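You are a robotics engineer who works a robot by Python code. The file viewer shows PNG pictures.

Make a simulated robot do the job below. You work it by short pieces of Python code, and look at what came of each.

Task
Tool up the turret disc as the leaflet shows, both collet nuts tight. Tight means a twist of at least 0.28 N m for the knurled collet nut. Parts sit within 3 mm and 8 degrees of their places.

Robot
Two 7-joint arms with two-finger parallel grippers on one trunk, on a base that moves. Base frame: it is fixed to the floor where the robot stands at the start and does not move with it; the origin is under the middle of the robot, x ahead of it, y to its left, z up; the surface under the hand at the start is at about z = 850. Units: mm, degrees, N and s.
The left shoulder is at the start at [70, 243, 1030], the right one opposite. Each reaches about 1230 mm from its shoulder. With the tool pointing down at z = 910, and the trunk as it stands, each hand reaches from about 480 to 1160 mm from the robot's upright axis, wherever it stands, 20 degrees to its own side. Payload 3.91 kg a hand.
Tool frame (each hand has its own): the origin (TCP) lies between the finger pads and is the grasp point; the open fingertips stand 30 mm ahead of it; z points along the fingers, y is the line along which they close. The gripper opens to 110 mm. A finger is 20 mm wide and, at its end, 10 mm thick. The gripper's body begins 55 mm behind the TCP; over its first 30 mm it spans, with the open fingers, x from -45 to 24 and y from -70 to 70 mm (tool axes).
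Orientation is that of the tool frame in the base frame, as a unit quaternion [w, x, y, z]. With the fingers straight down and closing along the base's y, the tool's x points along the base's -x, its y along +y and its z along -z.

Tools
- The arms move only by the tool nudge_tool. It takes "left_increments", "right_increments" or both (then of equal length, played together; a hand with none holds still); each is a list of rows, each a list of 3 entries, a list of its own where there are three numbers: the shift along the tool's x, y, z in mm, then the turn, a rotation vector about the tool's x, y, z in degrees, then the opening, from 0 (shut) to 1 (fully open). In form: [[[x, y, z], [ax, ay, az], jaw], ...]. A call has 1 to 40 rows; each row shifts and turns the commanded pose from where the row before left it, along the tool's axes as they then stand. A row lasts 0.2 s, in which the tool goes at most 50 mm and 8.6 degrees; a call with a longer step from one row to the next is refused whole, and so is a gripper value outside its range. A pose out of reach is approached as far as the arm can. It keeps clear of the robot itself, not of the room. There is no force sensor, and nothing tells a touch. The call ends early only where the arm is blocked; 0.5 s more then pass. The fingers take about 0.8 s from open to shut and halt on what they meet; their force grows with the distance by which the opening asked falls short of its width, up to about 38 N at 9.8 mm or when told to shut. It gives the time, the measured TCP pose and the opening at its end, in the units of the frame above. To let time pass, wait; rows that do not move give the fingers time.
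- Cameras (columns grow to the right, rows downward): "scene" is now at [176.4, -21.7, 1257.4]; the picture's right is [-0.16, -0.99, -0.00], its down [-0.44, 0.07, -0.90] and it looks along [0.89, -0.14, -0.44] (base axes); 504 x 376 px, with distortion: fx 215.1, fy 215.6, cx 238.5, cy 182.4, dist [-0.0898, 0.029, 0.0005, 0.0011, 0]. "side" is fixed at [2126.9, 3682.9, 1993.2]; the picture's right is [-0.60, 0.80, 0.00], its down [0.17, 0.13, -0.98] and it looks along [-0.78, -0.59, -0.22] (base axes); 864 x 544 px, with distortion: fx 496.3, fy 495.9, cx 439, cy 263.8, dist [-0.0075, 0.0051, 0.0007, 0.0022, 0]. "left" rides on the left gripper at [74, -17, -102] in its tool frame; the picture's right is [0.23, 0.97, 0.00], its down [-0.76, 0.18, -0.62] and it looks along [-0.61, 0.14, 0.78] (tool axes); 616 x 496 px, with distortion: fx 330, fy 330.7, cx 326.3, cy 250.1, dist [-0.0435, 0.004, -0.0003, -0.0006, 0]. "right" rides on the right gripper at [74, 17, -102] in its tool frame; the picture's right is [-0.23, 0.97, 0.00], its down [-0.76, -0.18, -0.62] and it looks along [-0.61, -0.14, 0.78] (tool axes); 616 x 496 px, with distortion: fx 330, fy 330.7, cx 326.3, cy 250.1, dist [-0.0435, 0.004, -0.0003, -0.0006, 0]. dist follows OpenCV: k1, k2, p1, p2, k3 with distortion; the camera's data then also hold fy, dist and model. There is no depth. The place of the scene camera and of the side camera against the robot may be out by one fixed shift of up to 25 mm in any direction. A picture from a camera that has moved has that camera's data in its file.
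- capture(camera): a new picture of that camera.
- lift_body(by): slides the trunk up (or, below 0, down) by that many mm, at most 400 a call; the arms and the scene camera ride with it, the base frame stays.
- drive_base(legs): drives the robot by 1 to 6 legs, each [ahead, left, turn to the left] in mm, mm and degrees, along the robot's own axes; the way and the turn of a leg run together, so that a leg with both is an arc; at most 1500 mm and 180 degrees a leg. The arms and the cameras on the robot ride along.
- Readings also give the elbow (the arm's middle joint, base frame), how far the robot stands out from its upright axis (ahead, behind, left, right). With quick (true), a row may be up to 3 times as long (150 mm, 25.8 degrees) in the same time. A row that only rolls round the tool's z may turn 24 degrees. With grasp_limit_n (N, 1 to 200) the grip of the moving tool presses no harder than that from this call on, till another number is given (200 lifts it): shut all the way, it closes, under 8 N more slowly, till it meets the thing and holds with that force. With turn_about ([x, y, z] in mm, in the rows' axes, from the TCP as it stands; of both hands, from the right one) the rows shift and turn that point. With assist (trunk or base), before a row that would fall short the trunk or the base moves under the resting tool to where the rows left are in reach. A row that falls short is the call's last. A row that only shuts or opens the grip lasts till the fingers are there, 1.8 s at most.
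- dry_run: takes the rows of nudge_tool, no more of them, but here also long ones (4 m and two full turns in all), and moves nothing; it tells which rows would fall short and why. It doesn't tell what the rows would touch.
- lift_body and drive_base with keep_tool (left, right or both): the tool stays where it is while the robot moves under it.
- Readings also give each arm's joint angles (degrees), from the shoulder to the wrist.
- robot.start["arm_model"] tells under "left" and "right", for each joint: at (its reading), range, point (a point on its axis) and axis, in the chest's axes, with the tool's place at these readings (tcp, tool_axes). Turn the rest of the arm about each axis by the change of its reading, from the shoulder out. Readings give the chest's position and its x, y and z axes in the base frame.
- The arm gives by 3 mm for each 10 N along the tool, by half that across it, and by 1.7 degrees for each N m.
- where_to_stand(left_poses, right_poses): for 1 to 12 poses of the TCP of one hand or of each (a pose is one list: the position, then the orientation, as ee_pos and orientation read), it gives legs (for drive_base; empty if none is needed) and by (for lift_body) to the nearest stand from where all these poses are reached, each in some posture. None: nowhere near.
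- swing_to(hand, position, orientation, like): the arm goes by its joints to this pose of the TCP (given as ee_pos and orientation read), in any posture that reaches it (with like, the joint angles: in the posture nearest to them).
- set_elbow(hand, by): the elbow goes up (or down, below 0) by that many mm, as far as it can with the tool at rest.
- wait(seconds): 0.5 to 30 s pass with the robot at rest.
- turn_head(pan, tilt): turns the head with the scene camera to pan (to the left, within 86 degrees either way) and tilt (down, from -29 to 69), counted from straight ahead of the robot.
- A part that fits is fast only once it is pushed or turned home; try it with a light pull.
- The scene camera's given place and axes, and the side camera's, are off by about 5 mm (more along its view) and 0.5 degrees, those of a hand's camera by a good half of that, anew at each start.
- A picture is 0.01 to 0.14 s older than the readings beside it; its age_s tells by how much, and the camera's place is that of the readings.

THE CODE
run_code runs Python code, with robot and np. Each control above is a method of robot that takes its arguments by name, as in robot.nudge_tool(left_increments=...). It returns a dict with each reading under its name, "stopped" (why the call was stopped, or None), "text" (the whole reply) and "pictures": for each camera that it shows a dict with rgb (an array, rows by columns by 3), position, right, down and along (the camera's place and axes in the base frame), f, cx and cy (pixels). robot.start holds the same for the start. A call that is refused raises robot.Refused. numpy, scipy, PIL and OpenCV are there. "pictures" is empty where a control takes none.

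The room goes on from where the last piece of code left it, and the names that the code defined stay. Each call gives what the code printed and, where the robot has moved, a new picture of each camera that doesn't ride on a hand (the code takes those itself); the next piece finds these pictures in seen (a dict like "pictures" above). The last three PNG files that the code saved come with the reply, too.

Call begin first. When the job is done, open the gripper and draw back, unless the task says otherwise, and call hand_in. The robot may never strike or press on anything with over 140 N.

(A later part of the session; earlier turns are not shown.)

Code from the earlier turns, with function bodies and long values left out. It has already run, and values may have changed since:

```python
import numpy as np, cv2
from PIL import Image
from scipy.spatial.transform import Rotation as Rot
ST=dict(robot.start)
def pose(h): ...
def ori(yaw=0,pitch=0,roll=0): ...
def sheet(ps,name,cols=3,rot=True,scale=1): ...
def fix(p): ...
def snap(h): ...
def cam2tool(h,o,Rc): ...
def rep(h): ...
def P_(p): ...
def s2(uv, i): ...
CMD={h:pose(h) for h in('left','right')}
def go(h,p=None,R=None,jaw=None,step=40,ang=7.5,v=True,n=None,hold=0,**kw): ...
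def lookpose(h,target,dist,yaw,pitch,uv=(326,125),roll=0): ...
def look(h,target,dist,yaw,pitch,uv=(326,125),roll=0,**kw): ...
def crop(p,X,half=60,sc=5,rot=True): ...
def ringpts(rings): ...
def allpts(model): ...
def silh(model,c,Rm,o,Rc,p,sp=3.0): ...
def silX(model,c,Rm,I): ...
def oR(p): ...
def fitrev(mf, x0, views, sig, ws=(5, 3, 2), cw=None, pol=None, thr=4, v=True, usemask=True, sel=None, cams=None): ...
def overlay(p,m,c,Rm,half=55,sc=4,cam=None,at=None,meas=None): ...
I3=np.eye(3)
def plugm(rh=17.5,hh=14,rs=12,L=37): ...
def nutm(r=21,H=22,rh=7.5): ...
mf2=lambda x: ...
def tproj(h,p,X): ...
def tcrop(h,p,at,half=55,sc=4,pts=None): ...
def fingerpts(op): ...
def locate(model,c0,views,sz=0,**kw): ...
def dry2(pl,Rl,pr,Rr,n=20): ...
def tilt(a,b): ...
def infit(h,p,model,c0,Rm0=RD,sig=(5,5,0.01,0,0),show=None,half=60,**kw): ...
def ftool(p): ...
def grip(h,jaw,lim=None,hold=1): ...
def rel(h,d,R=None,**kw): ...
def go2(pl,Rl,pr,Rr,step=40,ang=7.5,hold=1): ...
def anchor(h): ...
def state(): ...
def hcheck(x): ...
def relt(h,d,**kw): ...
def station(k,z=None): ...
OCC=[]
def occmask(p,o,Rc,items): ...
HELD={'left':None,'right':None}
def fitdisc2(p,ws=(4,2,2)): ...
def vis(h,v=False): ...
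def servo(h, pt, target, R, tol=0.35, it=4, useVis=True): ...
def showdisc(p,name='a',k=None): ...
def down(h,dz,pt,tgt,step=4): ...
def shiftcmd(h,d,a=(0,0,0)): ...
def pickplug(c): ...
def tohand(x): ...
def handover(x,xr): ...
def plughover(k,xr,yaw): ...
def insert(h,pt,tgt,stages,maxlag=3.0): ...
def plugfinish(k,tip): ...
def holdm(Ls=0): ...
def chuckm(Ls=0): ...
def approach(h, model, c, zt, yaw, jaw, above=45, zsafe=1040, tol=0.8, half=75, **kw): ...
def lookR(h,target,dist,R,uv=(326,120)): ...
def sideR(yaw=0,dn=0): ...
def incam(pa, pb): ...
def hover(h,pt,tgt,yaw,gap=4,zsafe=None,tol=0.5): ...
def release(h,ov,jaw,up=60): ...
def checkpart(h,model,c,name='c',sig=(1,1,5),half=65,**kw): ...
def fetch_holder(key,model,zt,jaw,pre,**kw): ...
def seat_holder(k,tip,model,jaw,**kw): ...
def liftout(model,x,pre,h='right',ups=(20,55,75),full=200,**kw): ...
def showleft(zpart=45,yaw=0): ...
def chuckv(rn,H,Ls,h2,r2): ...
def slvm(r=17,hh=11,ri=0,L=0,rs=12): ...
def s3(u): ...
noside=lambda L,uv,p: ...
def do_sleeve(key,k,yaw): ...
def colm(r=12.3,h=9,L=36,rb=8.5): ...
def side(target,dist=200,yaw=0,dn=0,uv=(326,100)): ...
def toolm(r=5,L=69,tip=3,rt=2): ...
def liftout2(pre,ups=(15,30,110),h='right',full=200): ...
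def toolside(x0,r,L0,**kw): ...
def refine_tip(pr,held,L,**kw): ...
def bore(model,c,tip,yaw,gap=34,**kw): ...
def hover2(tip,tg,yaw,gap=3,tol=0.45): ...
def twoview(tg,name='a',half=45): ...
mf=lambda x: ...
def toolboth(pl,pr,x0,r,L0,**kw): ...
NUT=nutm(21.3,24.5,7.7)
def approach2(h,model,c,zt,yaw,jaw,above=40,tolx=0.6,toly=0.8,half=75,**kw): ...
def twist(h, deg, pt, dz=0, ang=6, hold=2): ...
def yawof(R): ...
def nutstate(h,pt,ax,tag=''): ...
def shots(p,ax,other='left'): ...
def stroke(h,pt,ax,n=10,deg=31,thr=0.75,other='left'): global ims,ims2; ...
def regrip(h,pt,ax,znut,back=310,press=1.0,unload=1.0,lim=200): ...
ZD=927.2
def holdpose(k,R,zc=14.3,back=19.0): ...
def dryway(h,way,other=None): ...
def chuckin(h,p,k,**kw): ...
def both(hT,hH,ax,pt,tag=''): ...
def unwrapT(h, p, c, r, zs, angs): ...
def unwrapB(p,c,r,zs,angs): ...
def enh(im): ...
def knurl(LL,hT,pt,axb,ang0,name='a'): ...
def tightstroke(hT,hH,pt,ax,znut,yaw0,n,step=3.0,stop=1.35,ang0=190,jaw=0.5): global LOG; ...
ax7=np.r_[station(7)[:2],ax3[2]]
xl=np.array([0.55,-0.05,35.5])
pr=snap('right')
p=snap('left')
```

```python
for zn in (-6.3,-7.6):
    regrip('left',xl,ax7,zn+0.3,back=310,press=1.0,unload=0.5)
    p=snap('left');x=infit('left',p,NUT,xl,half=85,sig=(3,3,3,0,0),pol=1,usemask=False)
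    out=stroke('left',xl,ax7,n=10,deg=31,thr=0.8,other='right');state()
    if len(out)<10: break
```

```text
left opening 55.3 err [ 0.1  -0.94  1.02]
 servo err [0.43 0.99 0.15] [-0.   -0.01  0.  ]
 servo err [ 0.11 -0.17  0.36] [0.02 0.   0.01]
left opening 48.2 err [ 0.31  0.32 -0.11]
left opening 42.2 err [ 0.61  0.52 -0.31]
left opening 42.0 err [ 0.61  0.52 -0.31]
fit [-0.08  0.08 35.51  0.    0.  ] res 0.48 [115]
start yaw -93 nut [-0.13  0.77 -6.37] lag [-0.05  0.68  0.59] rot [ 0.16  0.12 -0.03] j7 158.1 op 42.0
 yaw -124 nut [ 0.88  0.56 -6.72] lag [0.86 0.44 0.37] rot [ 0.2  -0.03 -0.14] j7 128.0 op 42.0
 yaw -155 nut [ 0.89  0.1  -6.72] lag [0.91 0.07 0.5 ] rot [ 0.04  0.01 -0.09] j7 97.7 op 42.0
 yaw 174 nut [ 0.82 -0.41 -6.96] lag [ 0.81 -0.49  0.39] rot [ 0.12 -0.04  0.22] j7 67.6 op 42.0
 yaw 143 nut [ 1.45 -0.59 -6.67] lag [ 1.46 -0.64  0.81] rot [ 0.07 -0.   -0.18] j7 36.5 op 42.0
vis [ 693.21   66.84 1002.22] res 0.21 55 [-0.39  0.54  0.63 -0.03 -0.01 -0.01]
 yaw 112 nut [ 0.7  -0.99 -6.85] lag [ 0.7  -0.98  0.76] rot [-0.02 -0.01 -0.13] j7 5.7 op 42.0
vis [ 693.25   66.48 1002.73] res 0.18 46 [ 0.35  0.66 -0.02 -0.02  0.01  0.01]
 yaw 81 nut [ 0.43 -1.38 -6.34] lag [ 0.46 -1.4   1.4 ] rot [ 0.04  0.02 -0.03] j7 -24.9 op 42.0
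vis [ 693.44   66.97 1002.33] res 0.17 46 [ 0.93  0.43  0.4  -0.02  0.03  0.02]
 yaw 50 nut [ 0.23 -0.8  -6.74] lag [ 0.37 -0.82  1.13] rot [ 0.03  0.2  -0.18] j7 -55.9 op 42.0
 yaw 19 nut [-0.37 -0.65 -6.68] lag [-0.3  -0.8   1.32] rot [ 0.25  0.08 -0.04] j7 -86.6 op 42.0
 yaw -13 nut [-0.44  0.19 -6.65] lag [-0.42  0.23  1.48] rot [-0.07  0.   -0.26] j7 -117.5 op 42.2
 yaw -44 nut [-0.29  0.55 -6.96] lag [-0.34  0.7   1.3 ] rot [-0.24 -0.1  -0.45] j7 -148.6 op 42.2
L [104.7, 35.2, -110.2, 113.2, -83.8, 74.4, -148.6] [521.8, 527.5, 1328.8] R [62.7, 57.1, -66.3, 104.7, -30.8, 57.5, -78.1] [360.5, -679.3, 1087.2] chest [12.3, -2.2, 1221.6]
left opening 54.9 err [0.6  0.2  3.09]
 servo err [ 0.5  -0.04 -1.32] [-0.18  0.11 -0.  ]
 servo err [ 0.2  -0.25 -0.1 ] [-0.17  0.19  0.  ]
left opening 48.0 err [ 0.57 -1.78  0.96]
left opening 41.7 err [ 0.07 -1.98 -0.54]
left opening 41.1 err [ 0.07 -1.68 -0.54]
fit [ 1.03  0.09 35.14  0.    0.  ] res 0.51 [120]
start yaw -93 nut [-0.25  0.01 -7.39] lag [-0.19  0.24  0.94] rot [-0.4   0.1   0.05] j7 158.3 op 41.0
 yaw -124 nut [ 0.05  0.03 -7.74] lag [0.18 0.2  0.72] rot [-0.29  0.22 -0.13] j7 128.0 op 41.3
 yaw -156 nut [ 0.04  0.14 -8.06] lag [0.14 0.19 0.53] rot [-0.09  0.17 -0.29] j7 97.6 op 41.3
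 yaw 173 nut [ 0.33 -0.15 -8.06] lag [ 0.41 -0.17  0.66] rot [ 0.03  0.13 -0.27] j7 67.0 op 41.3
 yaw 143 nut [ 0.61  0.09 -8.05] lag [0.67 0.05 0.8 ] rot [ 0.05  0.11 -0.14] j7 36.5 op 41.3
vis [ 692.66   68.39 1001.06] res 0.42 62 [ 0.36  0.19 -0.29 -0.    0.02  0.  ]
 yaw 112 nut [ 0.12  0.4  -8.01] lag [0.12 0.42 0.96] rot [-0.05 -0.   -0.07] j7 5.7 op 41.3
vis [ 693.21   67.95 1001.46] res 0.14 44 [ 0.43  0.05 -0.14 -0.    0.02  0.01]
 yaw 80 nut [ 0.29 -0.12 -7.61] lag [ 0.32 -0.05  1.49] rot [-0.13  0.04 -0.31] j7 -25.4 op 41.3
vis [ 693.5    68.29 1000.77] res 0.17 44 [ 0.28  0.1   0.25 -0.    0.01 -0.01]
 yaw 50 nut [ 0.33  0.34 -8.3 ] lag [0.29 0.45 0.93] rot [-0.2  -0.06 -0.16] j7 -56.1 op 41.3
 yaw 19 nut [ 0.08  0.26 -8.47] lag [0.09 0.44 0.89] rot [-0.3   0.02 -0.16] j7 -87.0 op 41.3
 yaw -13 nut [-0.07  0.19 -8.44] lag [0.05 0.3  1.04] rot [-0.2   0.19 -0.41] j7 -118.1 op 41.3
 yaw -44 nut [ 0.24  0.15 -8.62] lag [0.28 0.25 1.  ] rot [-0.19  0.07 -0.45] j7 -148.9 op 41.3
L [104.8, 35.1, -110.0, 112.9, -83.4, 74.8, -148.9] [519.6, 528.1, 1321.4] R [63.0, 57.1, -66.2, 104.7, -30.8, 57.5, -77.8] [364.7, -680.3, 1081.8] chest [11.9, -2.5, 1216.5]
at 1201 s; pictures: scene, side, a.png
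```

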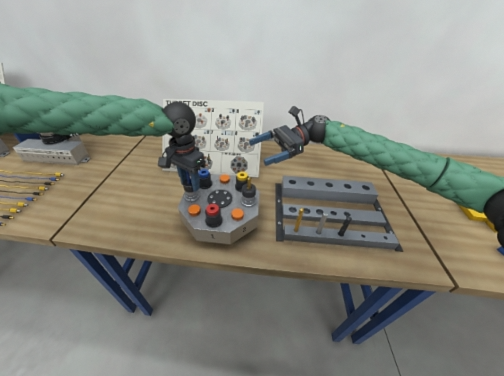

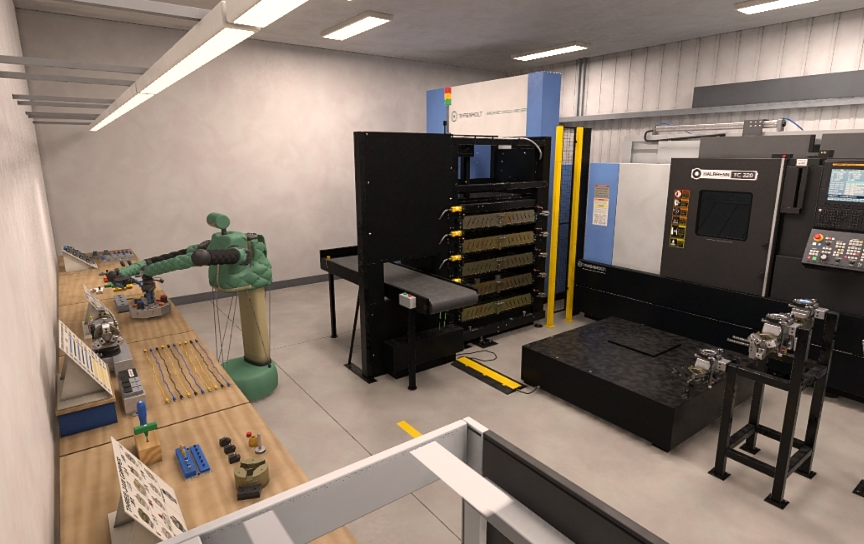

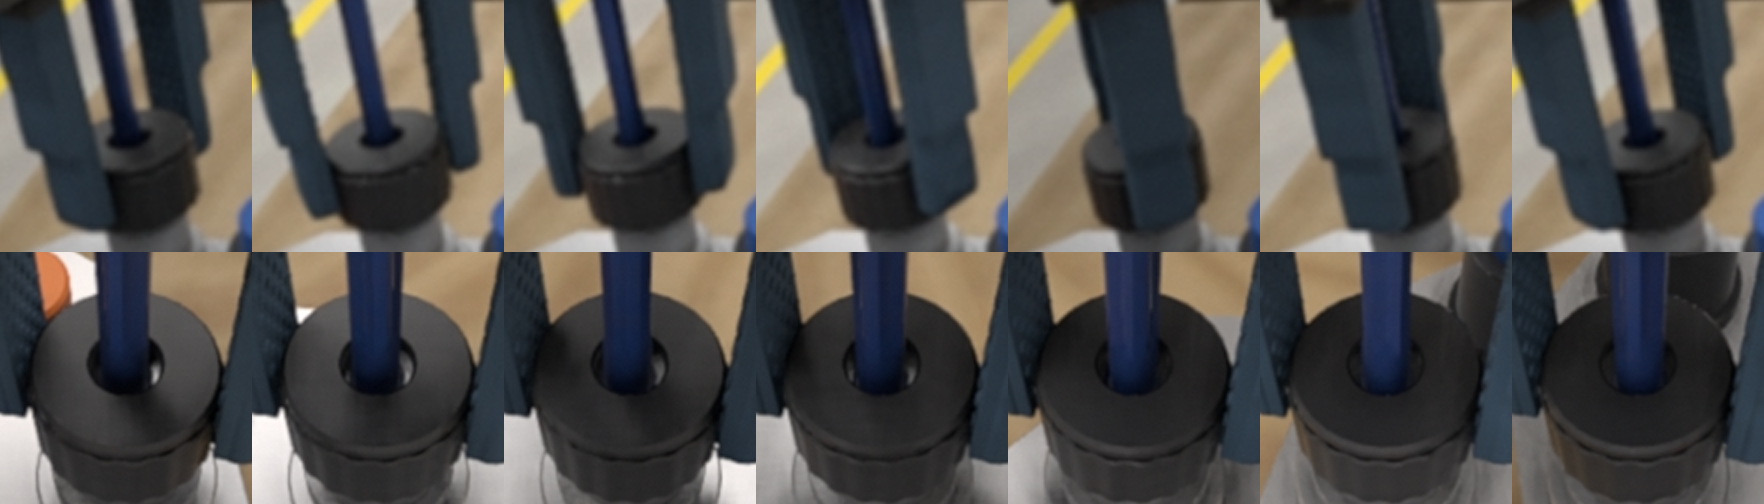

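```python
def tapstrip(out,name='b'):
    A=[enh(unwrapT('left',o[3],np.array([0.5,0,35.3]),4.7,np.arange(72,28,-0.4),np.arange(-85,65,0.8))) for o in out]
    B=[cv2.resize(tcrop('left',o[3],[0.5,0,-12],half=26,sc=3),(A[0].shape[1],A[0].shape[1])) for o in out]
    B=[enh(b) for b in B]
    Image.fromarray(np.vstack([np.hstack(A),np.hstack(B)])).save(name+'.png')
regrip('left',xl,ax7,-8.0,back=310,press=1.0,unload=0.5)
p=snap('left');x=infit('left',p,NUT,xl,half=85,sig=(3,3,3,0,0),pol=1,usemask=False)
out=stroke('left',xl,ax7,n=10,deg=31,thr=0.8,other='right');state()
tapstrip(out)
```

```text
left opening 55.0 err [ 0.45 -1.28  0.75]
 servo err [-0.15 -0.94  0.16] [0.06 0.16 0.  ]
 servo err [-0.14 -0.03 -0.65] [ 0.02  0.14 -0.05]
left opening 48.0 err [-0.18 -0.32 -0.06]
left opening 42.8 err [-0.78 -0.42 -0.16]
left opening 42.5 err [-0.88 -0.42 -0.06]
fit [ 0.85  0.12 36.1   0.    0.  ] res 0.46 [112]
start yaw -94 nut [-0.04  0.13 -8.18] lag [ 0.13 -0.04  0.83] rot [ 0.27  0.25 -0.04] j7 158.2 op 42.5
 yaw -125 nut [ 0.39 -0.1  -7.91] lag [ 0.54 -0.32  1.22] rot [0.35 0.22 0.01] j7 128.0 op 42.5
 yaw -156 nut [ 0.41 -0.38 -8.2 ] lag [ 0.5  -0.54  1.07] rot [ 0.26  0.13 -0.13] j7 97.4 op 42.5
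 yaw 173 nut [ 0.4  -0.31 -8.58] lag [ 0.47 -0.42  0.82] rot [0.16 0.09 0.03] j7 67.0 op 42.5
 yaw 142 nut [ 0.76 -0.52 -8.41] lag [ 0.79 -0.73  1.12] rot [0.35 0.04 0.05] j7 36.5 op 42.5
vis [ 693.23   66.59 1000.9 ] res 0.23 54 [ 0.23  0.37  0.32 -0.02  0.    0.  ]
 yaw 111 nut [ 0.63 -1.03 -8.18] lag [ 0.61 -1.24  1.48] rot [ 0.35 -0.04 -0.11] j7 5.6 op 42.5
vis [ 693.43   66.43 1000.99] res 0.14 43 [ 0.51  0.27 -0.07 -0.01  0.02  0.01]
 yaw 80 nut [ 0.54 -1.23 -8.09] lag [ 0.53 -1.4   1.7 ] rot [ 0.29 -0.04 -0.19] j7 -25.2 op 42.5
vis [ 693.71   66.62 1000.66] res 0.14 46 [ 0.32  0.21  0.53 -0.01  0.01  0.  ]
 yaw 50 nut [ 0.43 -0.88 -8.41] lag [ 0.57 -1.07  1.5 ] rot [0.32 0.21 0.15] j7 -55.8 op 42.5
 yaw 18 nut [ 0.13 -0.67 -8.6 ] lag [ 0.13 -0.75  1.44] rot [ 0.13 -0.02 -0.16] j7 -86.8 op 42.5
 yaw -13 nut [-0.07 -0.63 -8.68] lag [-0.05 -0.77  1.49] rot [0.22 0.02 0.  ] j7 -117.4 op 42.5
 yaw -44 nut [-0.05 -0.29 -9.17] lag [-0.03 -0.28  1.13] rot [-0.02  0.01 -0.32] j7 -148.6 op 42.5
L [104.8, 35.1, -110.1, 113.2, -83.8, 74.7, -148.6] [522.3, 526.1, 1321.6] R [62.9, 57.2, -66.2, 104.8, -30.8, 57.5, -77.8] [364.7, -677.3, 1083.2] chest [12.4, -1.2, 1217.0]
at 1232 s; pictures: scene, side, a.png, b.png
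```

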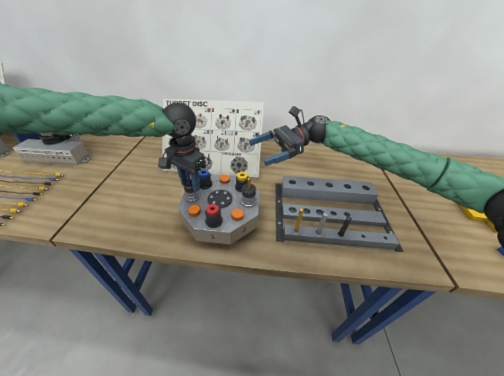

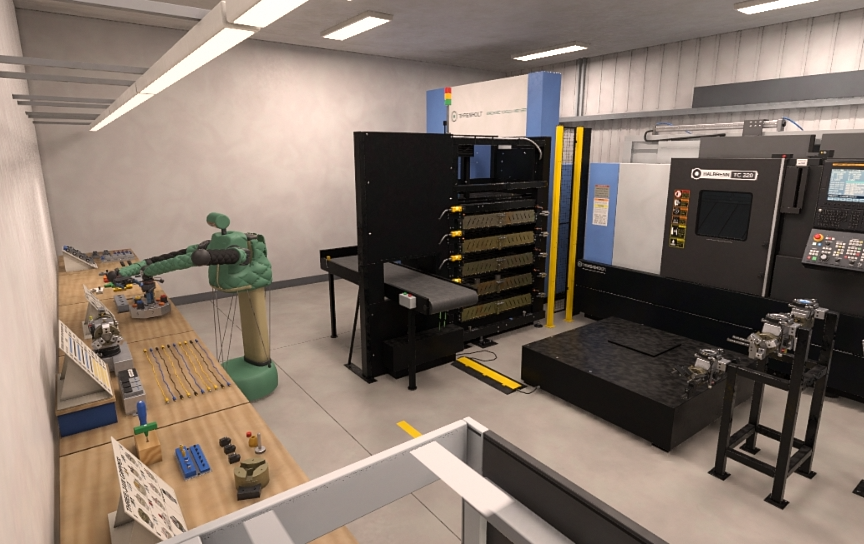

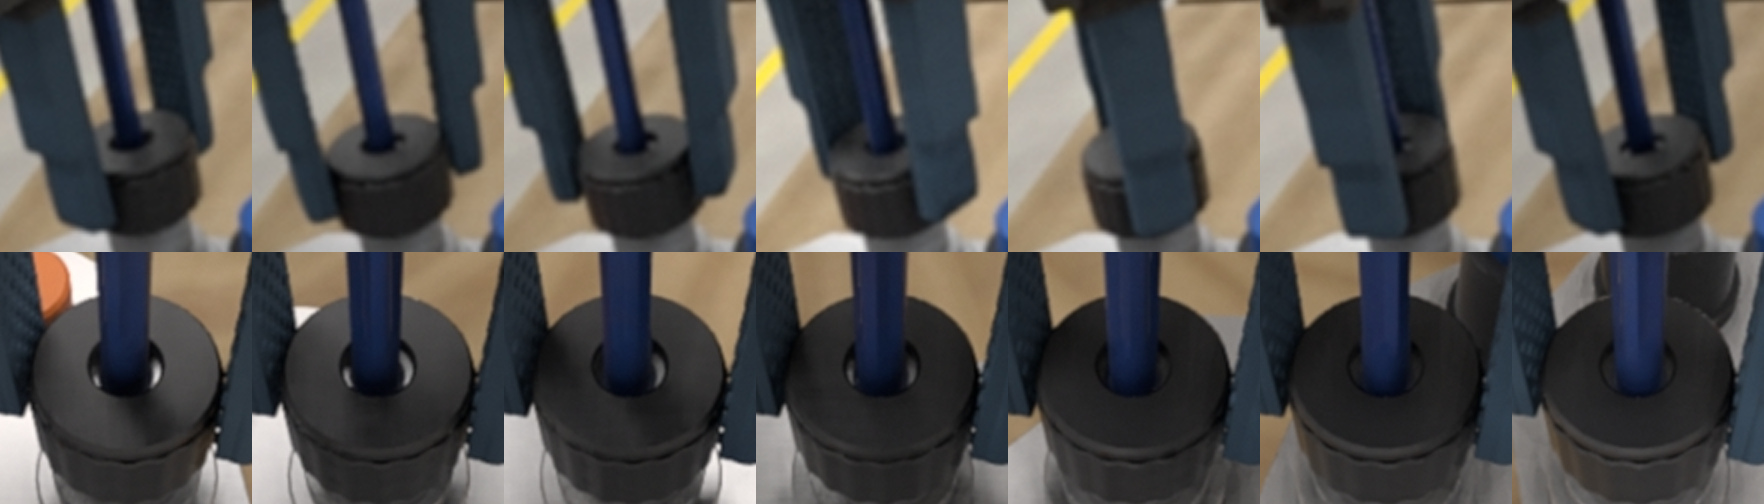

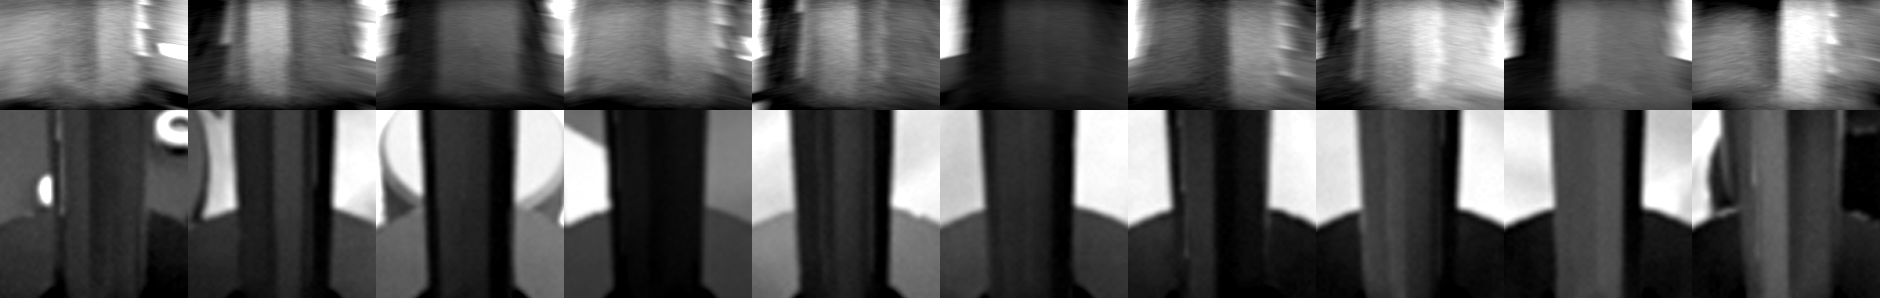

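```python
regrip('left',xl,ax7,-9.2,back=304,press=1.0,unload=0.5)
p=snap('left');x=infit('left',p,NUT,xl,half=85,sig=(3,3,3,0,0),pol=1,usemask=False)
out=stroke('left',xl,ax7,n=10,deg=30,thr=0.8,other='right');state()
tapstrip(out)
```

```text
left opening 55.4 err [ 0.4  -1.74  2.03]
 servo err [ 0.71  1.44 -1.62] [-0.02 -0.09  0.  ]
 servo err [-0.04 -0.87  0.87] [ 0.02 -0.07  0.07]
 servo err [-0.38 -0.88  0.02] [ 0.02 -0.09  0.09]
 servo err [ 0.34 -0.05  0.42] [-0.09 -0.2   0.15]
left opening 48.0 err [ 0.15  0.62 -0.77]
left opening 43.0 err [-0.95  0.02 -0.37]
left opening 42.3 err [-0.95  0.02 -0.37]
fit [ 1.3   0.08 35.62  0.    0.  ] res 0.43 [95]
start yaw -100 nut [ 0.12 -0.58 -9.36] lag [0.28 0.76 0.14] rot [ 0.09 -0.29  0.28] j7 152.6 op 42.3
 yaw -129 nut [ 0.01 -0.48 -9.7 ] lag [ 0.13  0.94 -0.07] rot [-0.05 -0.34  0.45] j7 123.6 op 42.3
 yaw -160 nut [ 0.15 -0.3  -9.92] lag [ 0.36  1.22 -0.17] rot [-0.21 -0.2   0.11] j7 93.8 op 42.3
 yaw 170 nut [ 0.14  0.09 -9.91] lag [ 0.48  1.59 -0.03] rot [-0.17  0.02  0.1 ] j7 63.9 op 42.3
 yaw 140 nut [ 0.6  -0.11 -9.78] lag [0.98 1.35 0.23] rot [-0.11  0.09  0.22] j7 34.4 op 42.3
vis [692.89  67.6  999.28] res 0.19 50 [-0.12  0.4   0.42 -0.02 -0.   -0.  ]
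 yaw 110 nut [ 0.48 -0.22 -9.78] lag [0.74 1.18 0.34] rot [-0.01 -0.11  0.31] j7 4.8 op 42.3
vis [693.08  67.42 999.6 ] res 0.12 41 [-0.08 -0.    0.39 -0.   -0.   -0.  ]
 yaw 80 nut [ 0.39 -0.39 -9.47] lag [0.65 0.92 0.79] rot [ 0.14 -0.11  0.24] j7 -25.1 op 42.3
vis [693.41  67.18 999.24] res 0.21 43 [ 0.92  0.51  0.44 -0.03  0.03  0.03]
 yaw 50 nut [ 0.32 -0.62 -9.83] lag [0.69 0.75 0.55] rot [0.04 0.07 0.21] j7 -55.1 op 42.3
 yaw 20 nut [  0.43  -0.44 -10.02] lag [0.83 0.93 0.48] rot [0.03 0.11 0.27] j7 -85.0 op 42.2
 yaw -10 nut [  0.4   -0.25 -10.27] lag [0.66 1.16 0.36] rot [-0.01 -0.11  0.33] j7 -114.7 op 42.2
 yaw -40 nut [  0.23  -0.54 -10.59] lag [0.56 0.82 0.17] rot [ 0.06 -0.01  0.19] j7 -144.6 op 42.2
L [104.9, 35.0, -110.2, 113.1, -83.6, 74.5, -144.6] [520.0, 525.7, 1320.6] R [63.0, 57.2, -66.2, 104.8, -30.7, 57.5, -77.7] [363.3, -678.2, 1082.6] chest [13.0, -1.8, 1215.7]
at 1262 s; pictures: scene, side, a.png, b.png
```

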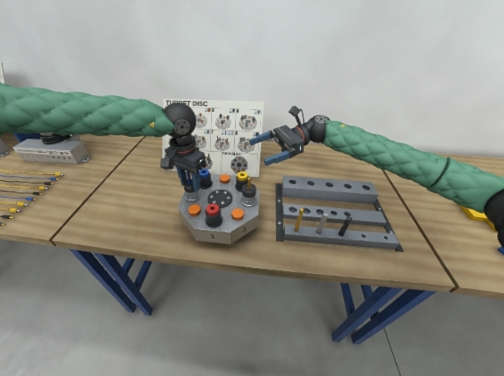

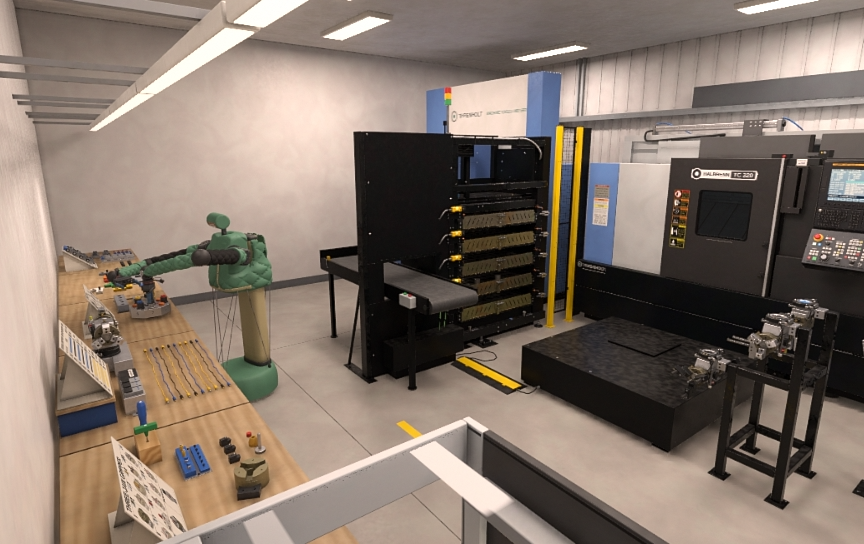

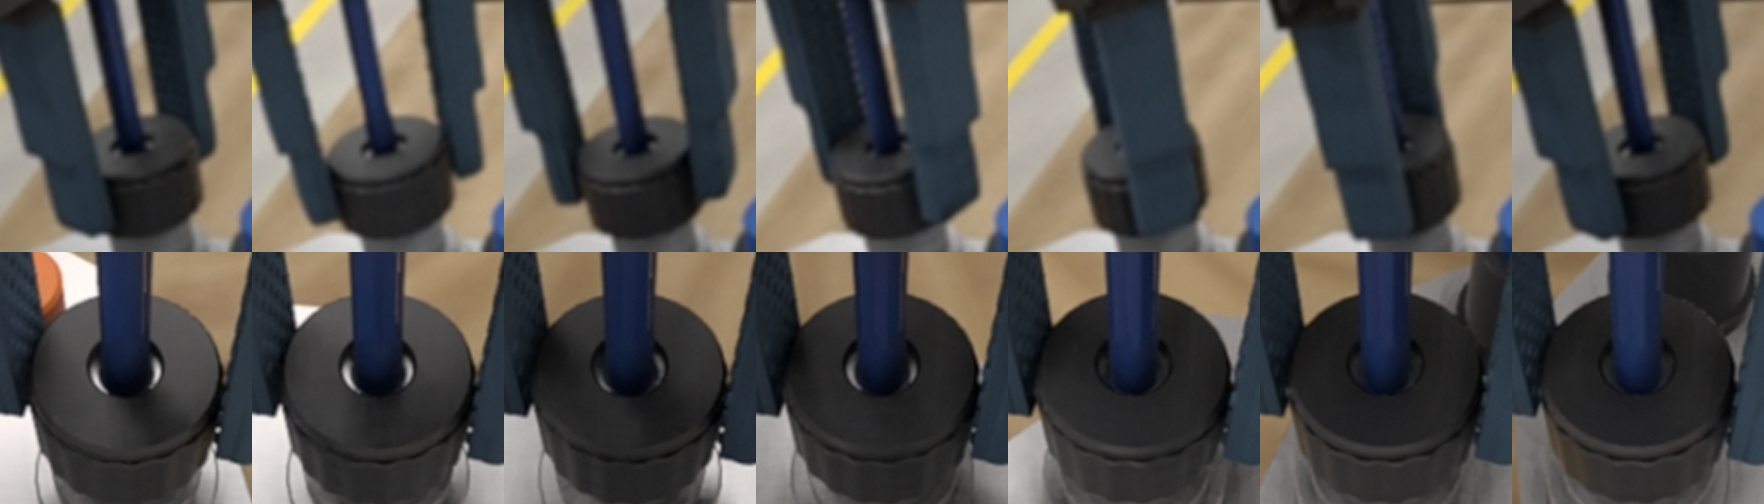

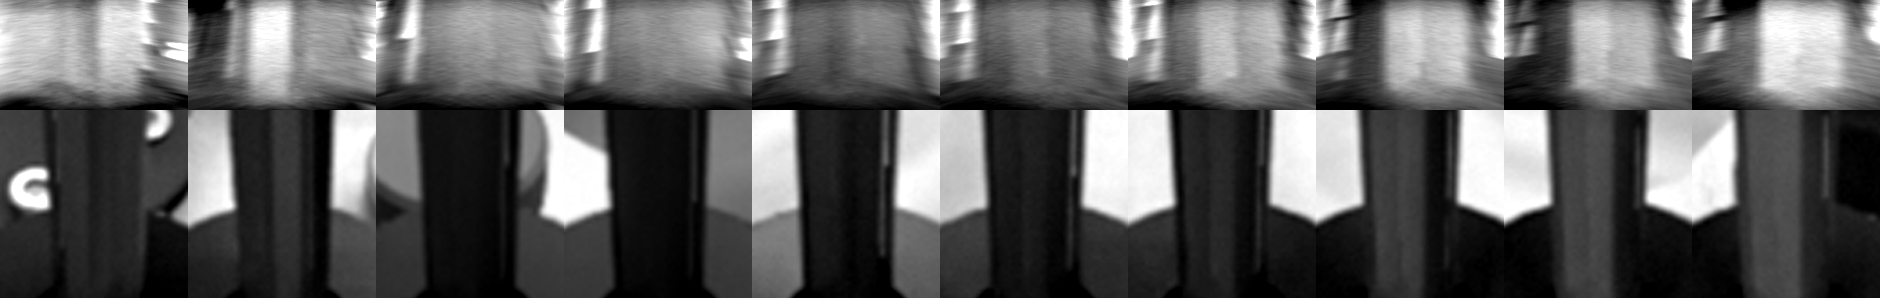

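```python
grip('left',0.5);HELD['left']=None
rel('left',[0,0,30],step=10,v=False);rel('left',[0,0,125],step=20,hold=1)
OCC.append((NUT,ax7+[0,0,-10.3],I3))
RH7=ori(262,65)
way7=[(np.array([690.,250,1155]),ori(-40)),(np.array([690.,280,1155]),ori(110)),(np.array([700.,280,1155]),ori(262)),(np.array([712.,240,1100]),ori(262,35)),holdpose(7,RH7,back=170),holdpose(7,RH7,back=90),holdpose(7,RH7)]
for w in way7: print(w[0])
dryway('left',way7);state()
```

```text
left opening 55.1 err [ 0.86 -0.26  1.78]
left at [ 693.9   65.6 1154.1] err [ 0.96 -0.06  0.78] ang [0.1  0.05 0.14] open 55.1
[ 690.  250. 1155.]
[ 690.  280. 1155.]
[ 700.  280. 1155.]
[ 712.  240. 1100.]
[ 714.22  219.9  1013.35]
[704.13 148.1  979.54]
[695.17  84.38 949.53]
24 every row is in reach
L [113.7, 35.8, -104.0, 111.3, -72.5, 83.4, -147.5] [492.1, 529.8, 1399.2] R [62.8, 57.1, -66.2, 104.6, -30.8, 57.5, -78.0] [361.9, -679.3, 1086.2] chest [11.2, -1.0, 1218.6]
at 1266 s; pictures: scene, side
```

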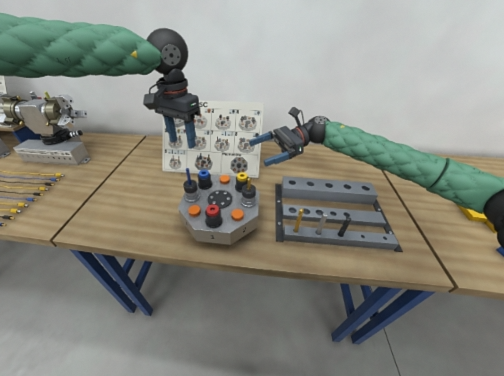

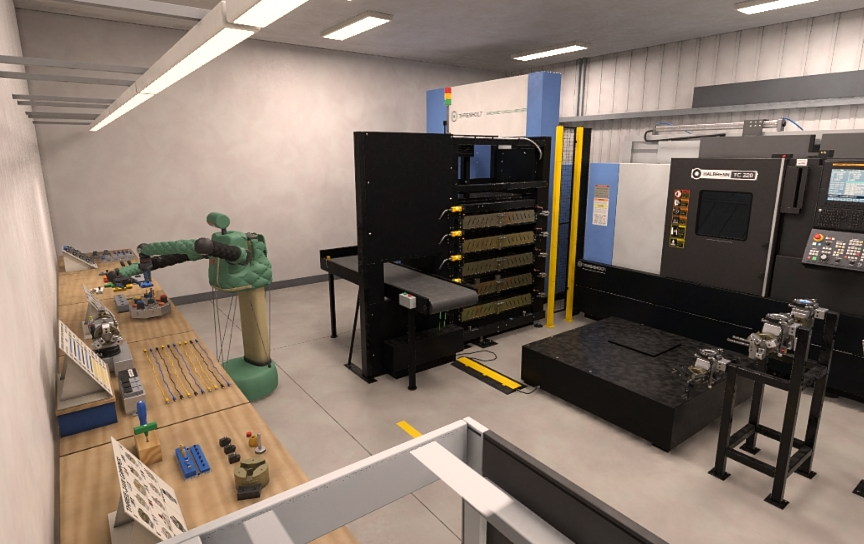

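```python
for q,Rq in way7[:5]:
    go('left',q,Rq,jaw=0.57,v=False);state()
    assert ST['left_elbow'][2]>1060
go('left',*way7[5],step=15,hold=2);state()
pl=snap('left');x,t,Rt=chuckin('left',pl,7)
pr=snap('right')
sheet([pl,pr['rgb']],'a',cols=2);Image.fromarray(infit.im).save('b.png')
```

```text
L [115.3, 54.1, -105.9, 115.1, -75.1, 87.9, -161.0] [387.2, 661.5, 1358.3] R [62.8, 57.1, -66.2, 104.6, -30.7, 57.6, -78.0] [363.9, -680.3, 1087.1] chest [10.7, 0.3, 1219.1]
L [125.2, 54.5, -118.5, 115.0, -72.1, 82.7, -15.3] [358.9, 663.7, 1400.8] R [62.8, 57.1, -66.2, 104.5, -30.7, 57.6, -78.0] [363.9, -680.3, 1087.1] chest [10.8, 0.2, 1219.4]
L [129.3, 52.2, -124.4, 113.6, -70.0, 79.4, 134.9] [357.8, 649.3, 1430.7] R [62.7, 57.1, -66.2, 104.5, -30.7, 57.6, -78.1] [364.2, -677.2, 1086.1] chest [10.7, 0.1, 1219.6]
L [113.8, 59.3, -115.5, 110.5, -50.7, 60.5, 119.6] [351.4, 690.1, 1329.0] R [62.6, 57.1, -66.3, 104.5, -30.7, 57.6, -78.2] [360.7, -676.4, 1086.2] chest [10.2, 0.6, 1220.3]
L [90.8, 62.0, -104.3, 106.0, -25.3, 51.4, 92.3] [353.8, 702.2, 1218.4] R [62.6, 57.1, -66.2, 104.5, -30.7, 57.6, -78.2] [360.7, -676.4, 1086.2] chest [9.9, 0.6, 1220.3]
left at [705.6 148.3 980.6] err [1.47 0.2  1.06] ang [ 0.1  -0.22 -0.03] open 62.3
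L [90.6, 56.6, -107.6, 108.2, -24.8, 43.0, 92.0] [395.7, 675.5, 1212.6] R [63.0, 57.2, -66.5, 104.6, -30.5, 57.5, -78.2] [360.7, -676.4, 1086.2] chest [10.6, 0.0, 1219.1]
fit [13.1  -0.83 97.82  0.    0.  ] res 0.27 [120]
chuck base in tool [13.1  -0.83 97.82] expected [13.42 -1.89 97.38]  in base [693.76  66.66 927.3 ]
at 1282 s; pictures: scene, side, a.png, b.png
```

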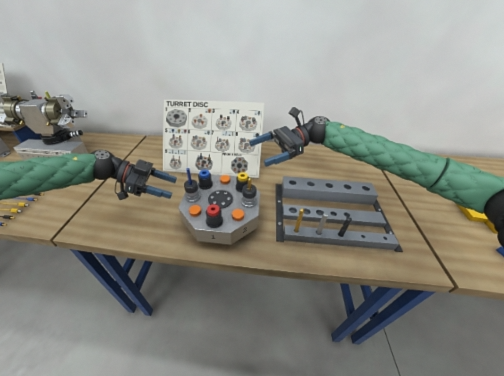

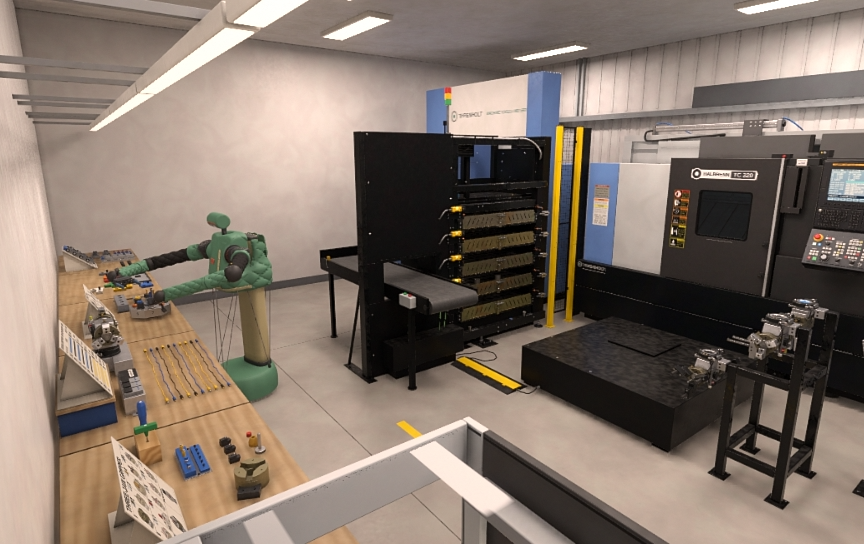

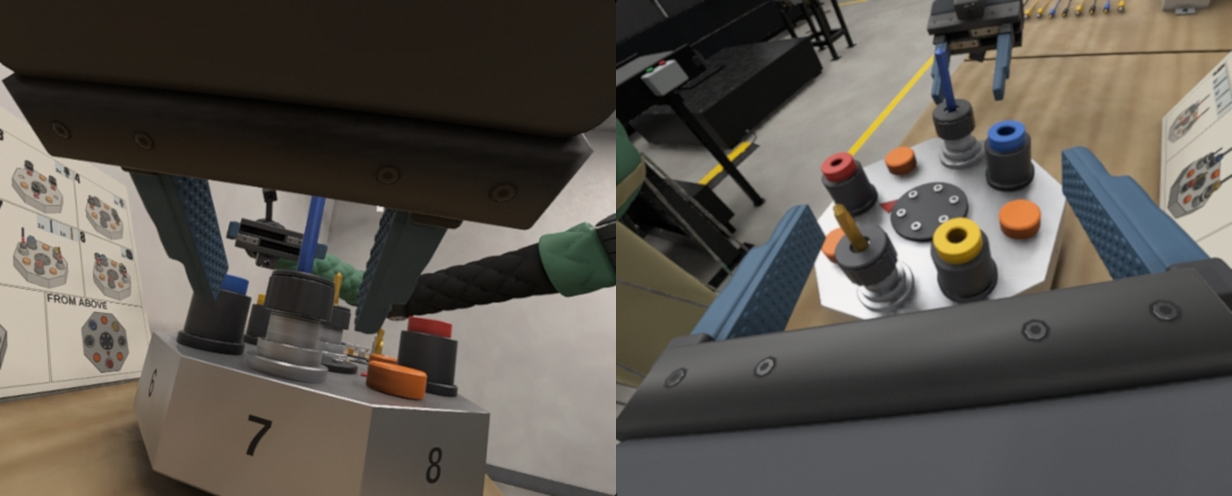

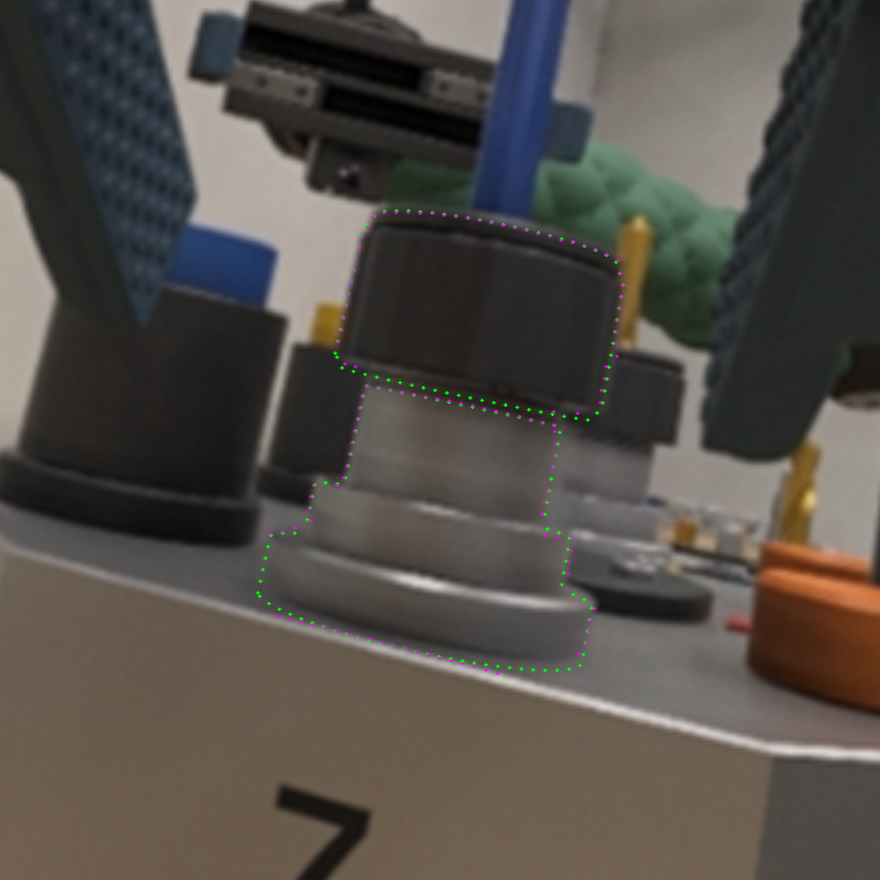

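```python
want=np.array([12.3,0,24.6])
relt('left',x-want-[-1.0,0,28],step=10,hold=2)
pl=snap('left');x,t,Rt=chuckin('left',pl,7)
relt('left',x-want-[0,0,6],step=7,hold=2)
pl=snap('left');x,t,Rt=chuckin('left',pl,7);i1=infit.im
relt('left',0.9*(x-want),step=3,hold=2)
pl=snap('left');x,t,Rt=chuckin('left',pl,7);i2=infit.im
print(t,Rot.from_matrix(Rt@RH7.T).as_rotvec(degrees=True),'lag',pose('left')[0]-CMD['left'][0]);state()
sheet([i1,i2],'a',cols=2)
pr=snap('right');c7=np.r_[station(7)[:2],ZD+10];Image.fromarray(crop(pr,c7,70,6,rot=False)).save('b.png')
```

```text
left at [700.1 109.2 960.8] err [2.39 0.81 2.01] ang [ 0.18 -0.16 -0.08] open 62.3
fit [10.98 -0.87 52.12  0.    0.  ] res 0.6 [144]
chuck base in tool [10.98 -0.87 52.12] expected [12.07 -1.57 52.49]  in base [693.44  67.11 928.34]
left at [694.1  88.2 951.2] err [ 0.04 -0.45  0.31] ang [ 0.18 -0.16 -0.08] open 62.3
fit [11.42  1.49 27.98  0.    0.  ] res 0.32 [121]
chuck base in tool [11.42  1.49 27.98] expected [12.71  1.11 29.34]  in base [693.24  67.96 928.94]
left at [696.7  84.3 952.7] err [ 1.74 -1.1   2.38] ang [ 0.1  -0.22 -0.03] open 62.3
fit [14.66 -0.74 24.51  0.    0.  ] res 0.38 [114]
chuck base in tool [14.66 -0.74 24.51] expected [14.79 -1.93 27.15]  in base [694.26  69.48 928.44]
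[697.15  85.21 952.11] [ 0.06 -0.18  0.04] lag [ 1.74 -1.1   2.38]
L [88.3, 51.5, -108.0, 109.1, -26.0, 36.5, 92.9] [433.9, 642.2, 1196.2] R [63.0, 57.2, -66.5, 104.6, -30.5, 57.5, -78.2] [361.7, -679.6, 1087.5] chest [10.9, -0.5, 1219.1]
at 1286 s; pictures: scene, side, a.png, b.png
```

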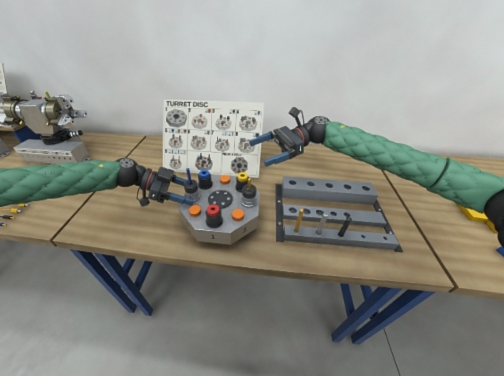

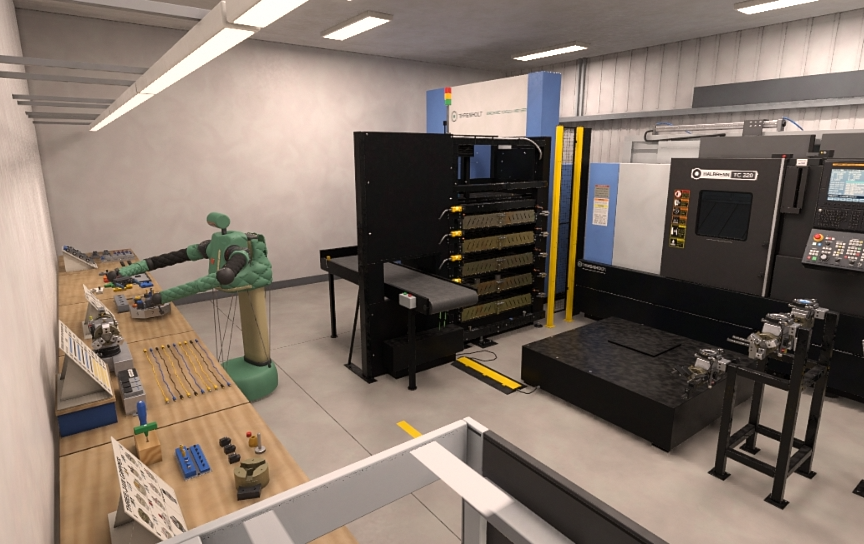

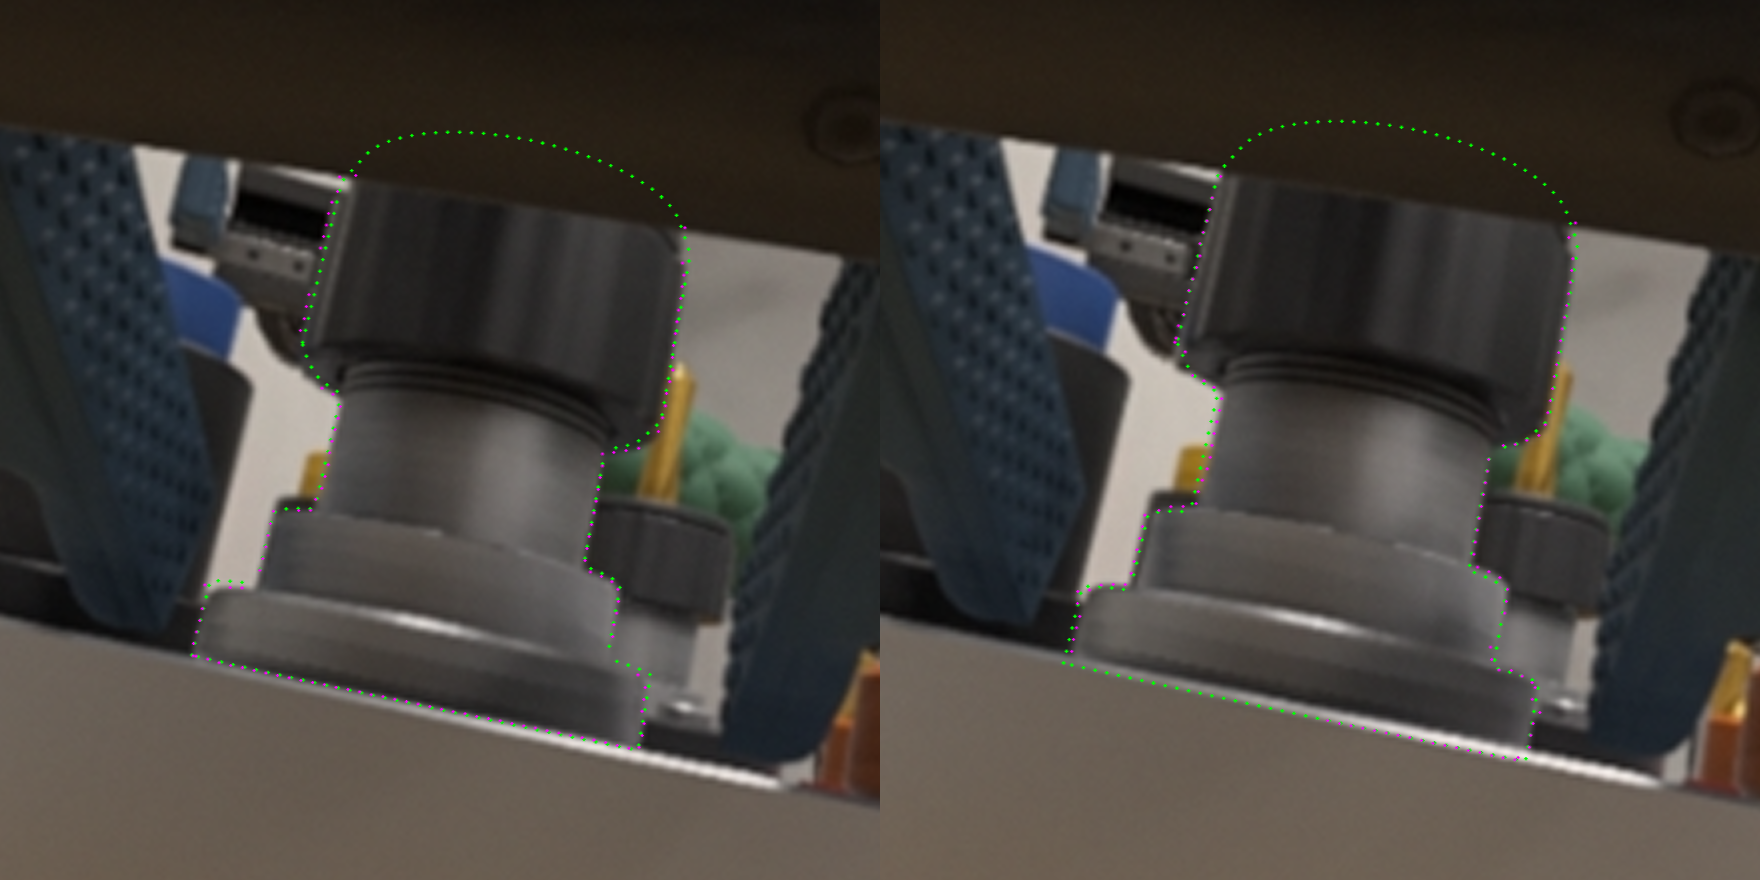

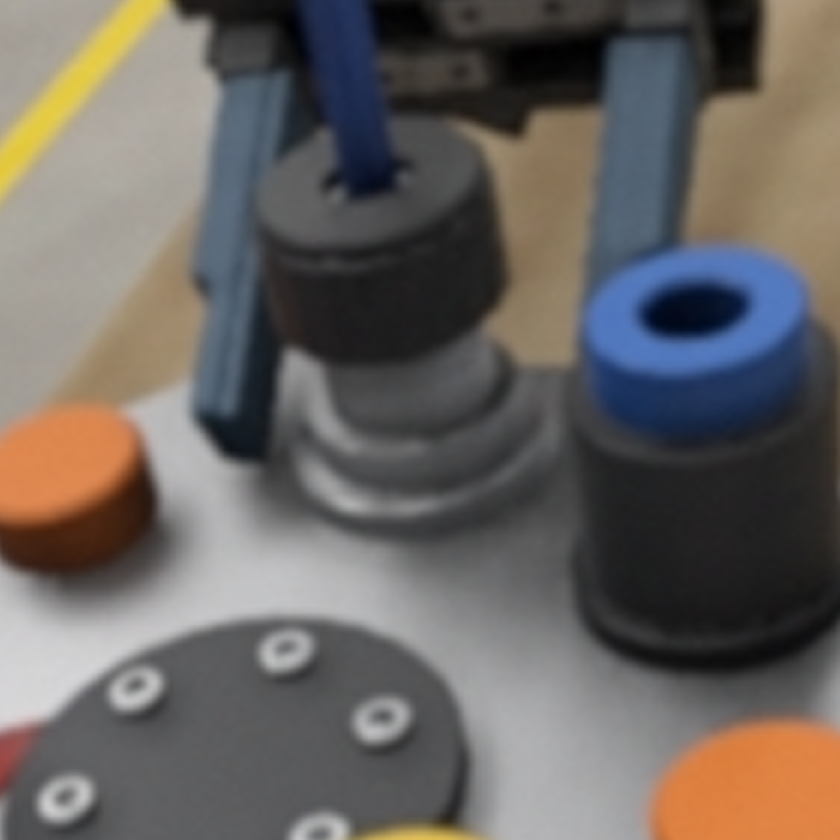

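```python
for i in range(3):
    d=x-want
    if abs(d[0])<0.9 and abs(d[1])<1.2 and abs(d[2])<1.3: break
    relt('left',0.6*d,step=3,hold=2)
    pl=snap('left');x,t,Rt=chuckin('left',pl,7)
i1=infit.im
grip('left',0.5);grip('left',0,12);grip('left',0,200)
pl=snap('left');x,t,Rt=chuckin('left',pl,7);i2=infit.im
print(t,Rot.from_matrix(Rt@RH7.T).as_rotvec(degrees=True),'lag',pose('left')[0]-CMD['left'][0]);state()
sheet([i1,i2],'a',cols=2)
pr=snap('right');Image.fromarray(crop(pr,c7,70,6,rot=False)).save('b.png')
```

```text
left at [696.6  85.8 950.3] err [ 2.   -0.31  1.24] ang [ 0.18 -0.16 -0.08] open 62.3
fit [11.99 -0.92 25.57  0.    0.  ] res 0.29 [101]
chuck base in tool [11.99 -0.92 25.57] expected [12.32 -1.49 27.5 ]  in base [693.55  68.85 928.31]
left opening 55.4 err [ 2.   -0.61  0.84]
left opening 49.7 err [1.6  0.09 0.74]
left opening 49.5 err [1.6  0.09 0.74]
fit [11.3  -0.04 25.43  0.    0.  ] res 0.3 [109]
chuck base in tool [11.3  -0.04 25.43] expected [12.11 -1.61 27.27]  in base [694.51  68.43 928.71]
[697.08  86.5  949.72] [0.08 0.06 0.13] lag [1.6  0.09 0.74]
L [88.1, 51.4, -108.0, 108.8, -25.8, 36.8, 92.8] [434.7, 641.4, 1194.6] R [63.0, 57.2, -66.5, 104.6, -30.5, 57.5, -78.2] [364.7, -677.8, 1085.4] chest [10.6, -0.4, 1219.1]
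at 1290 s; pictures: scene, side, a.png, b.png
```

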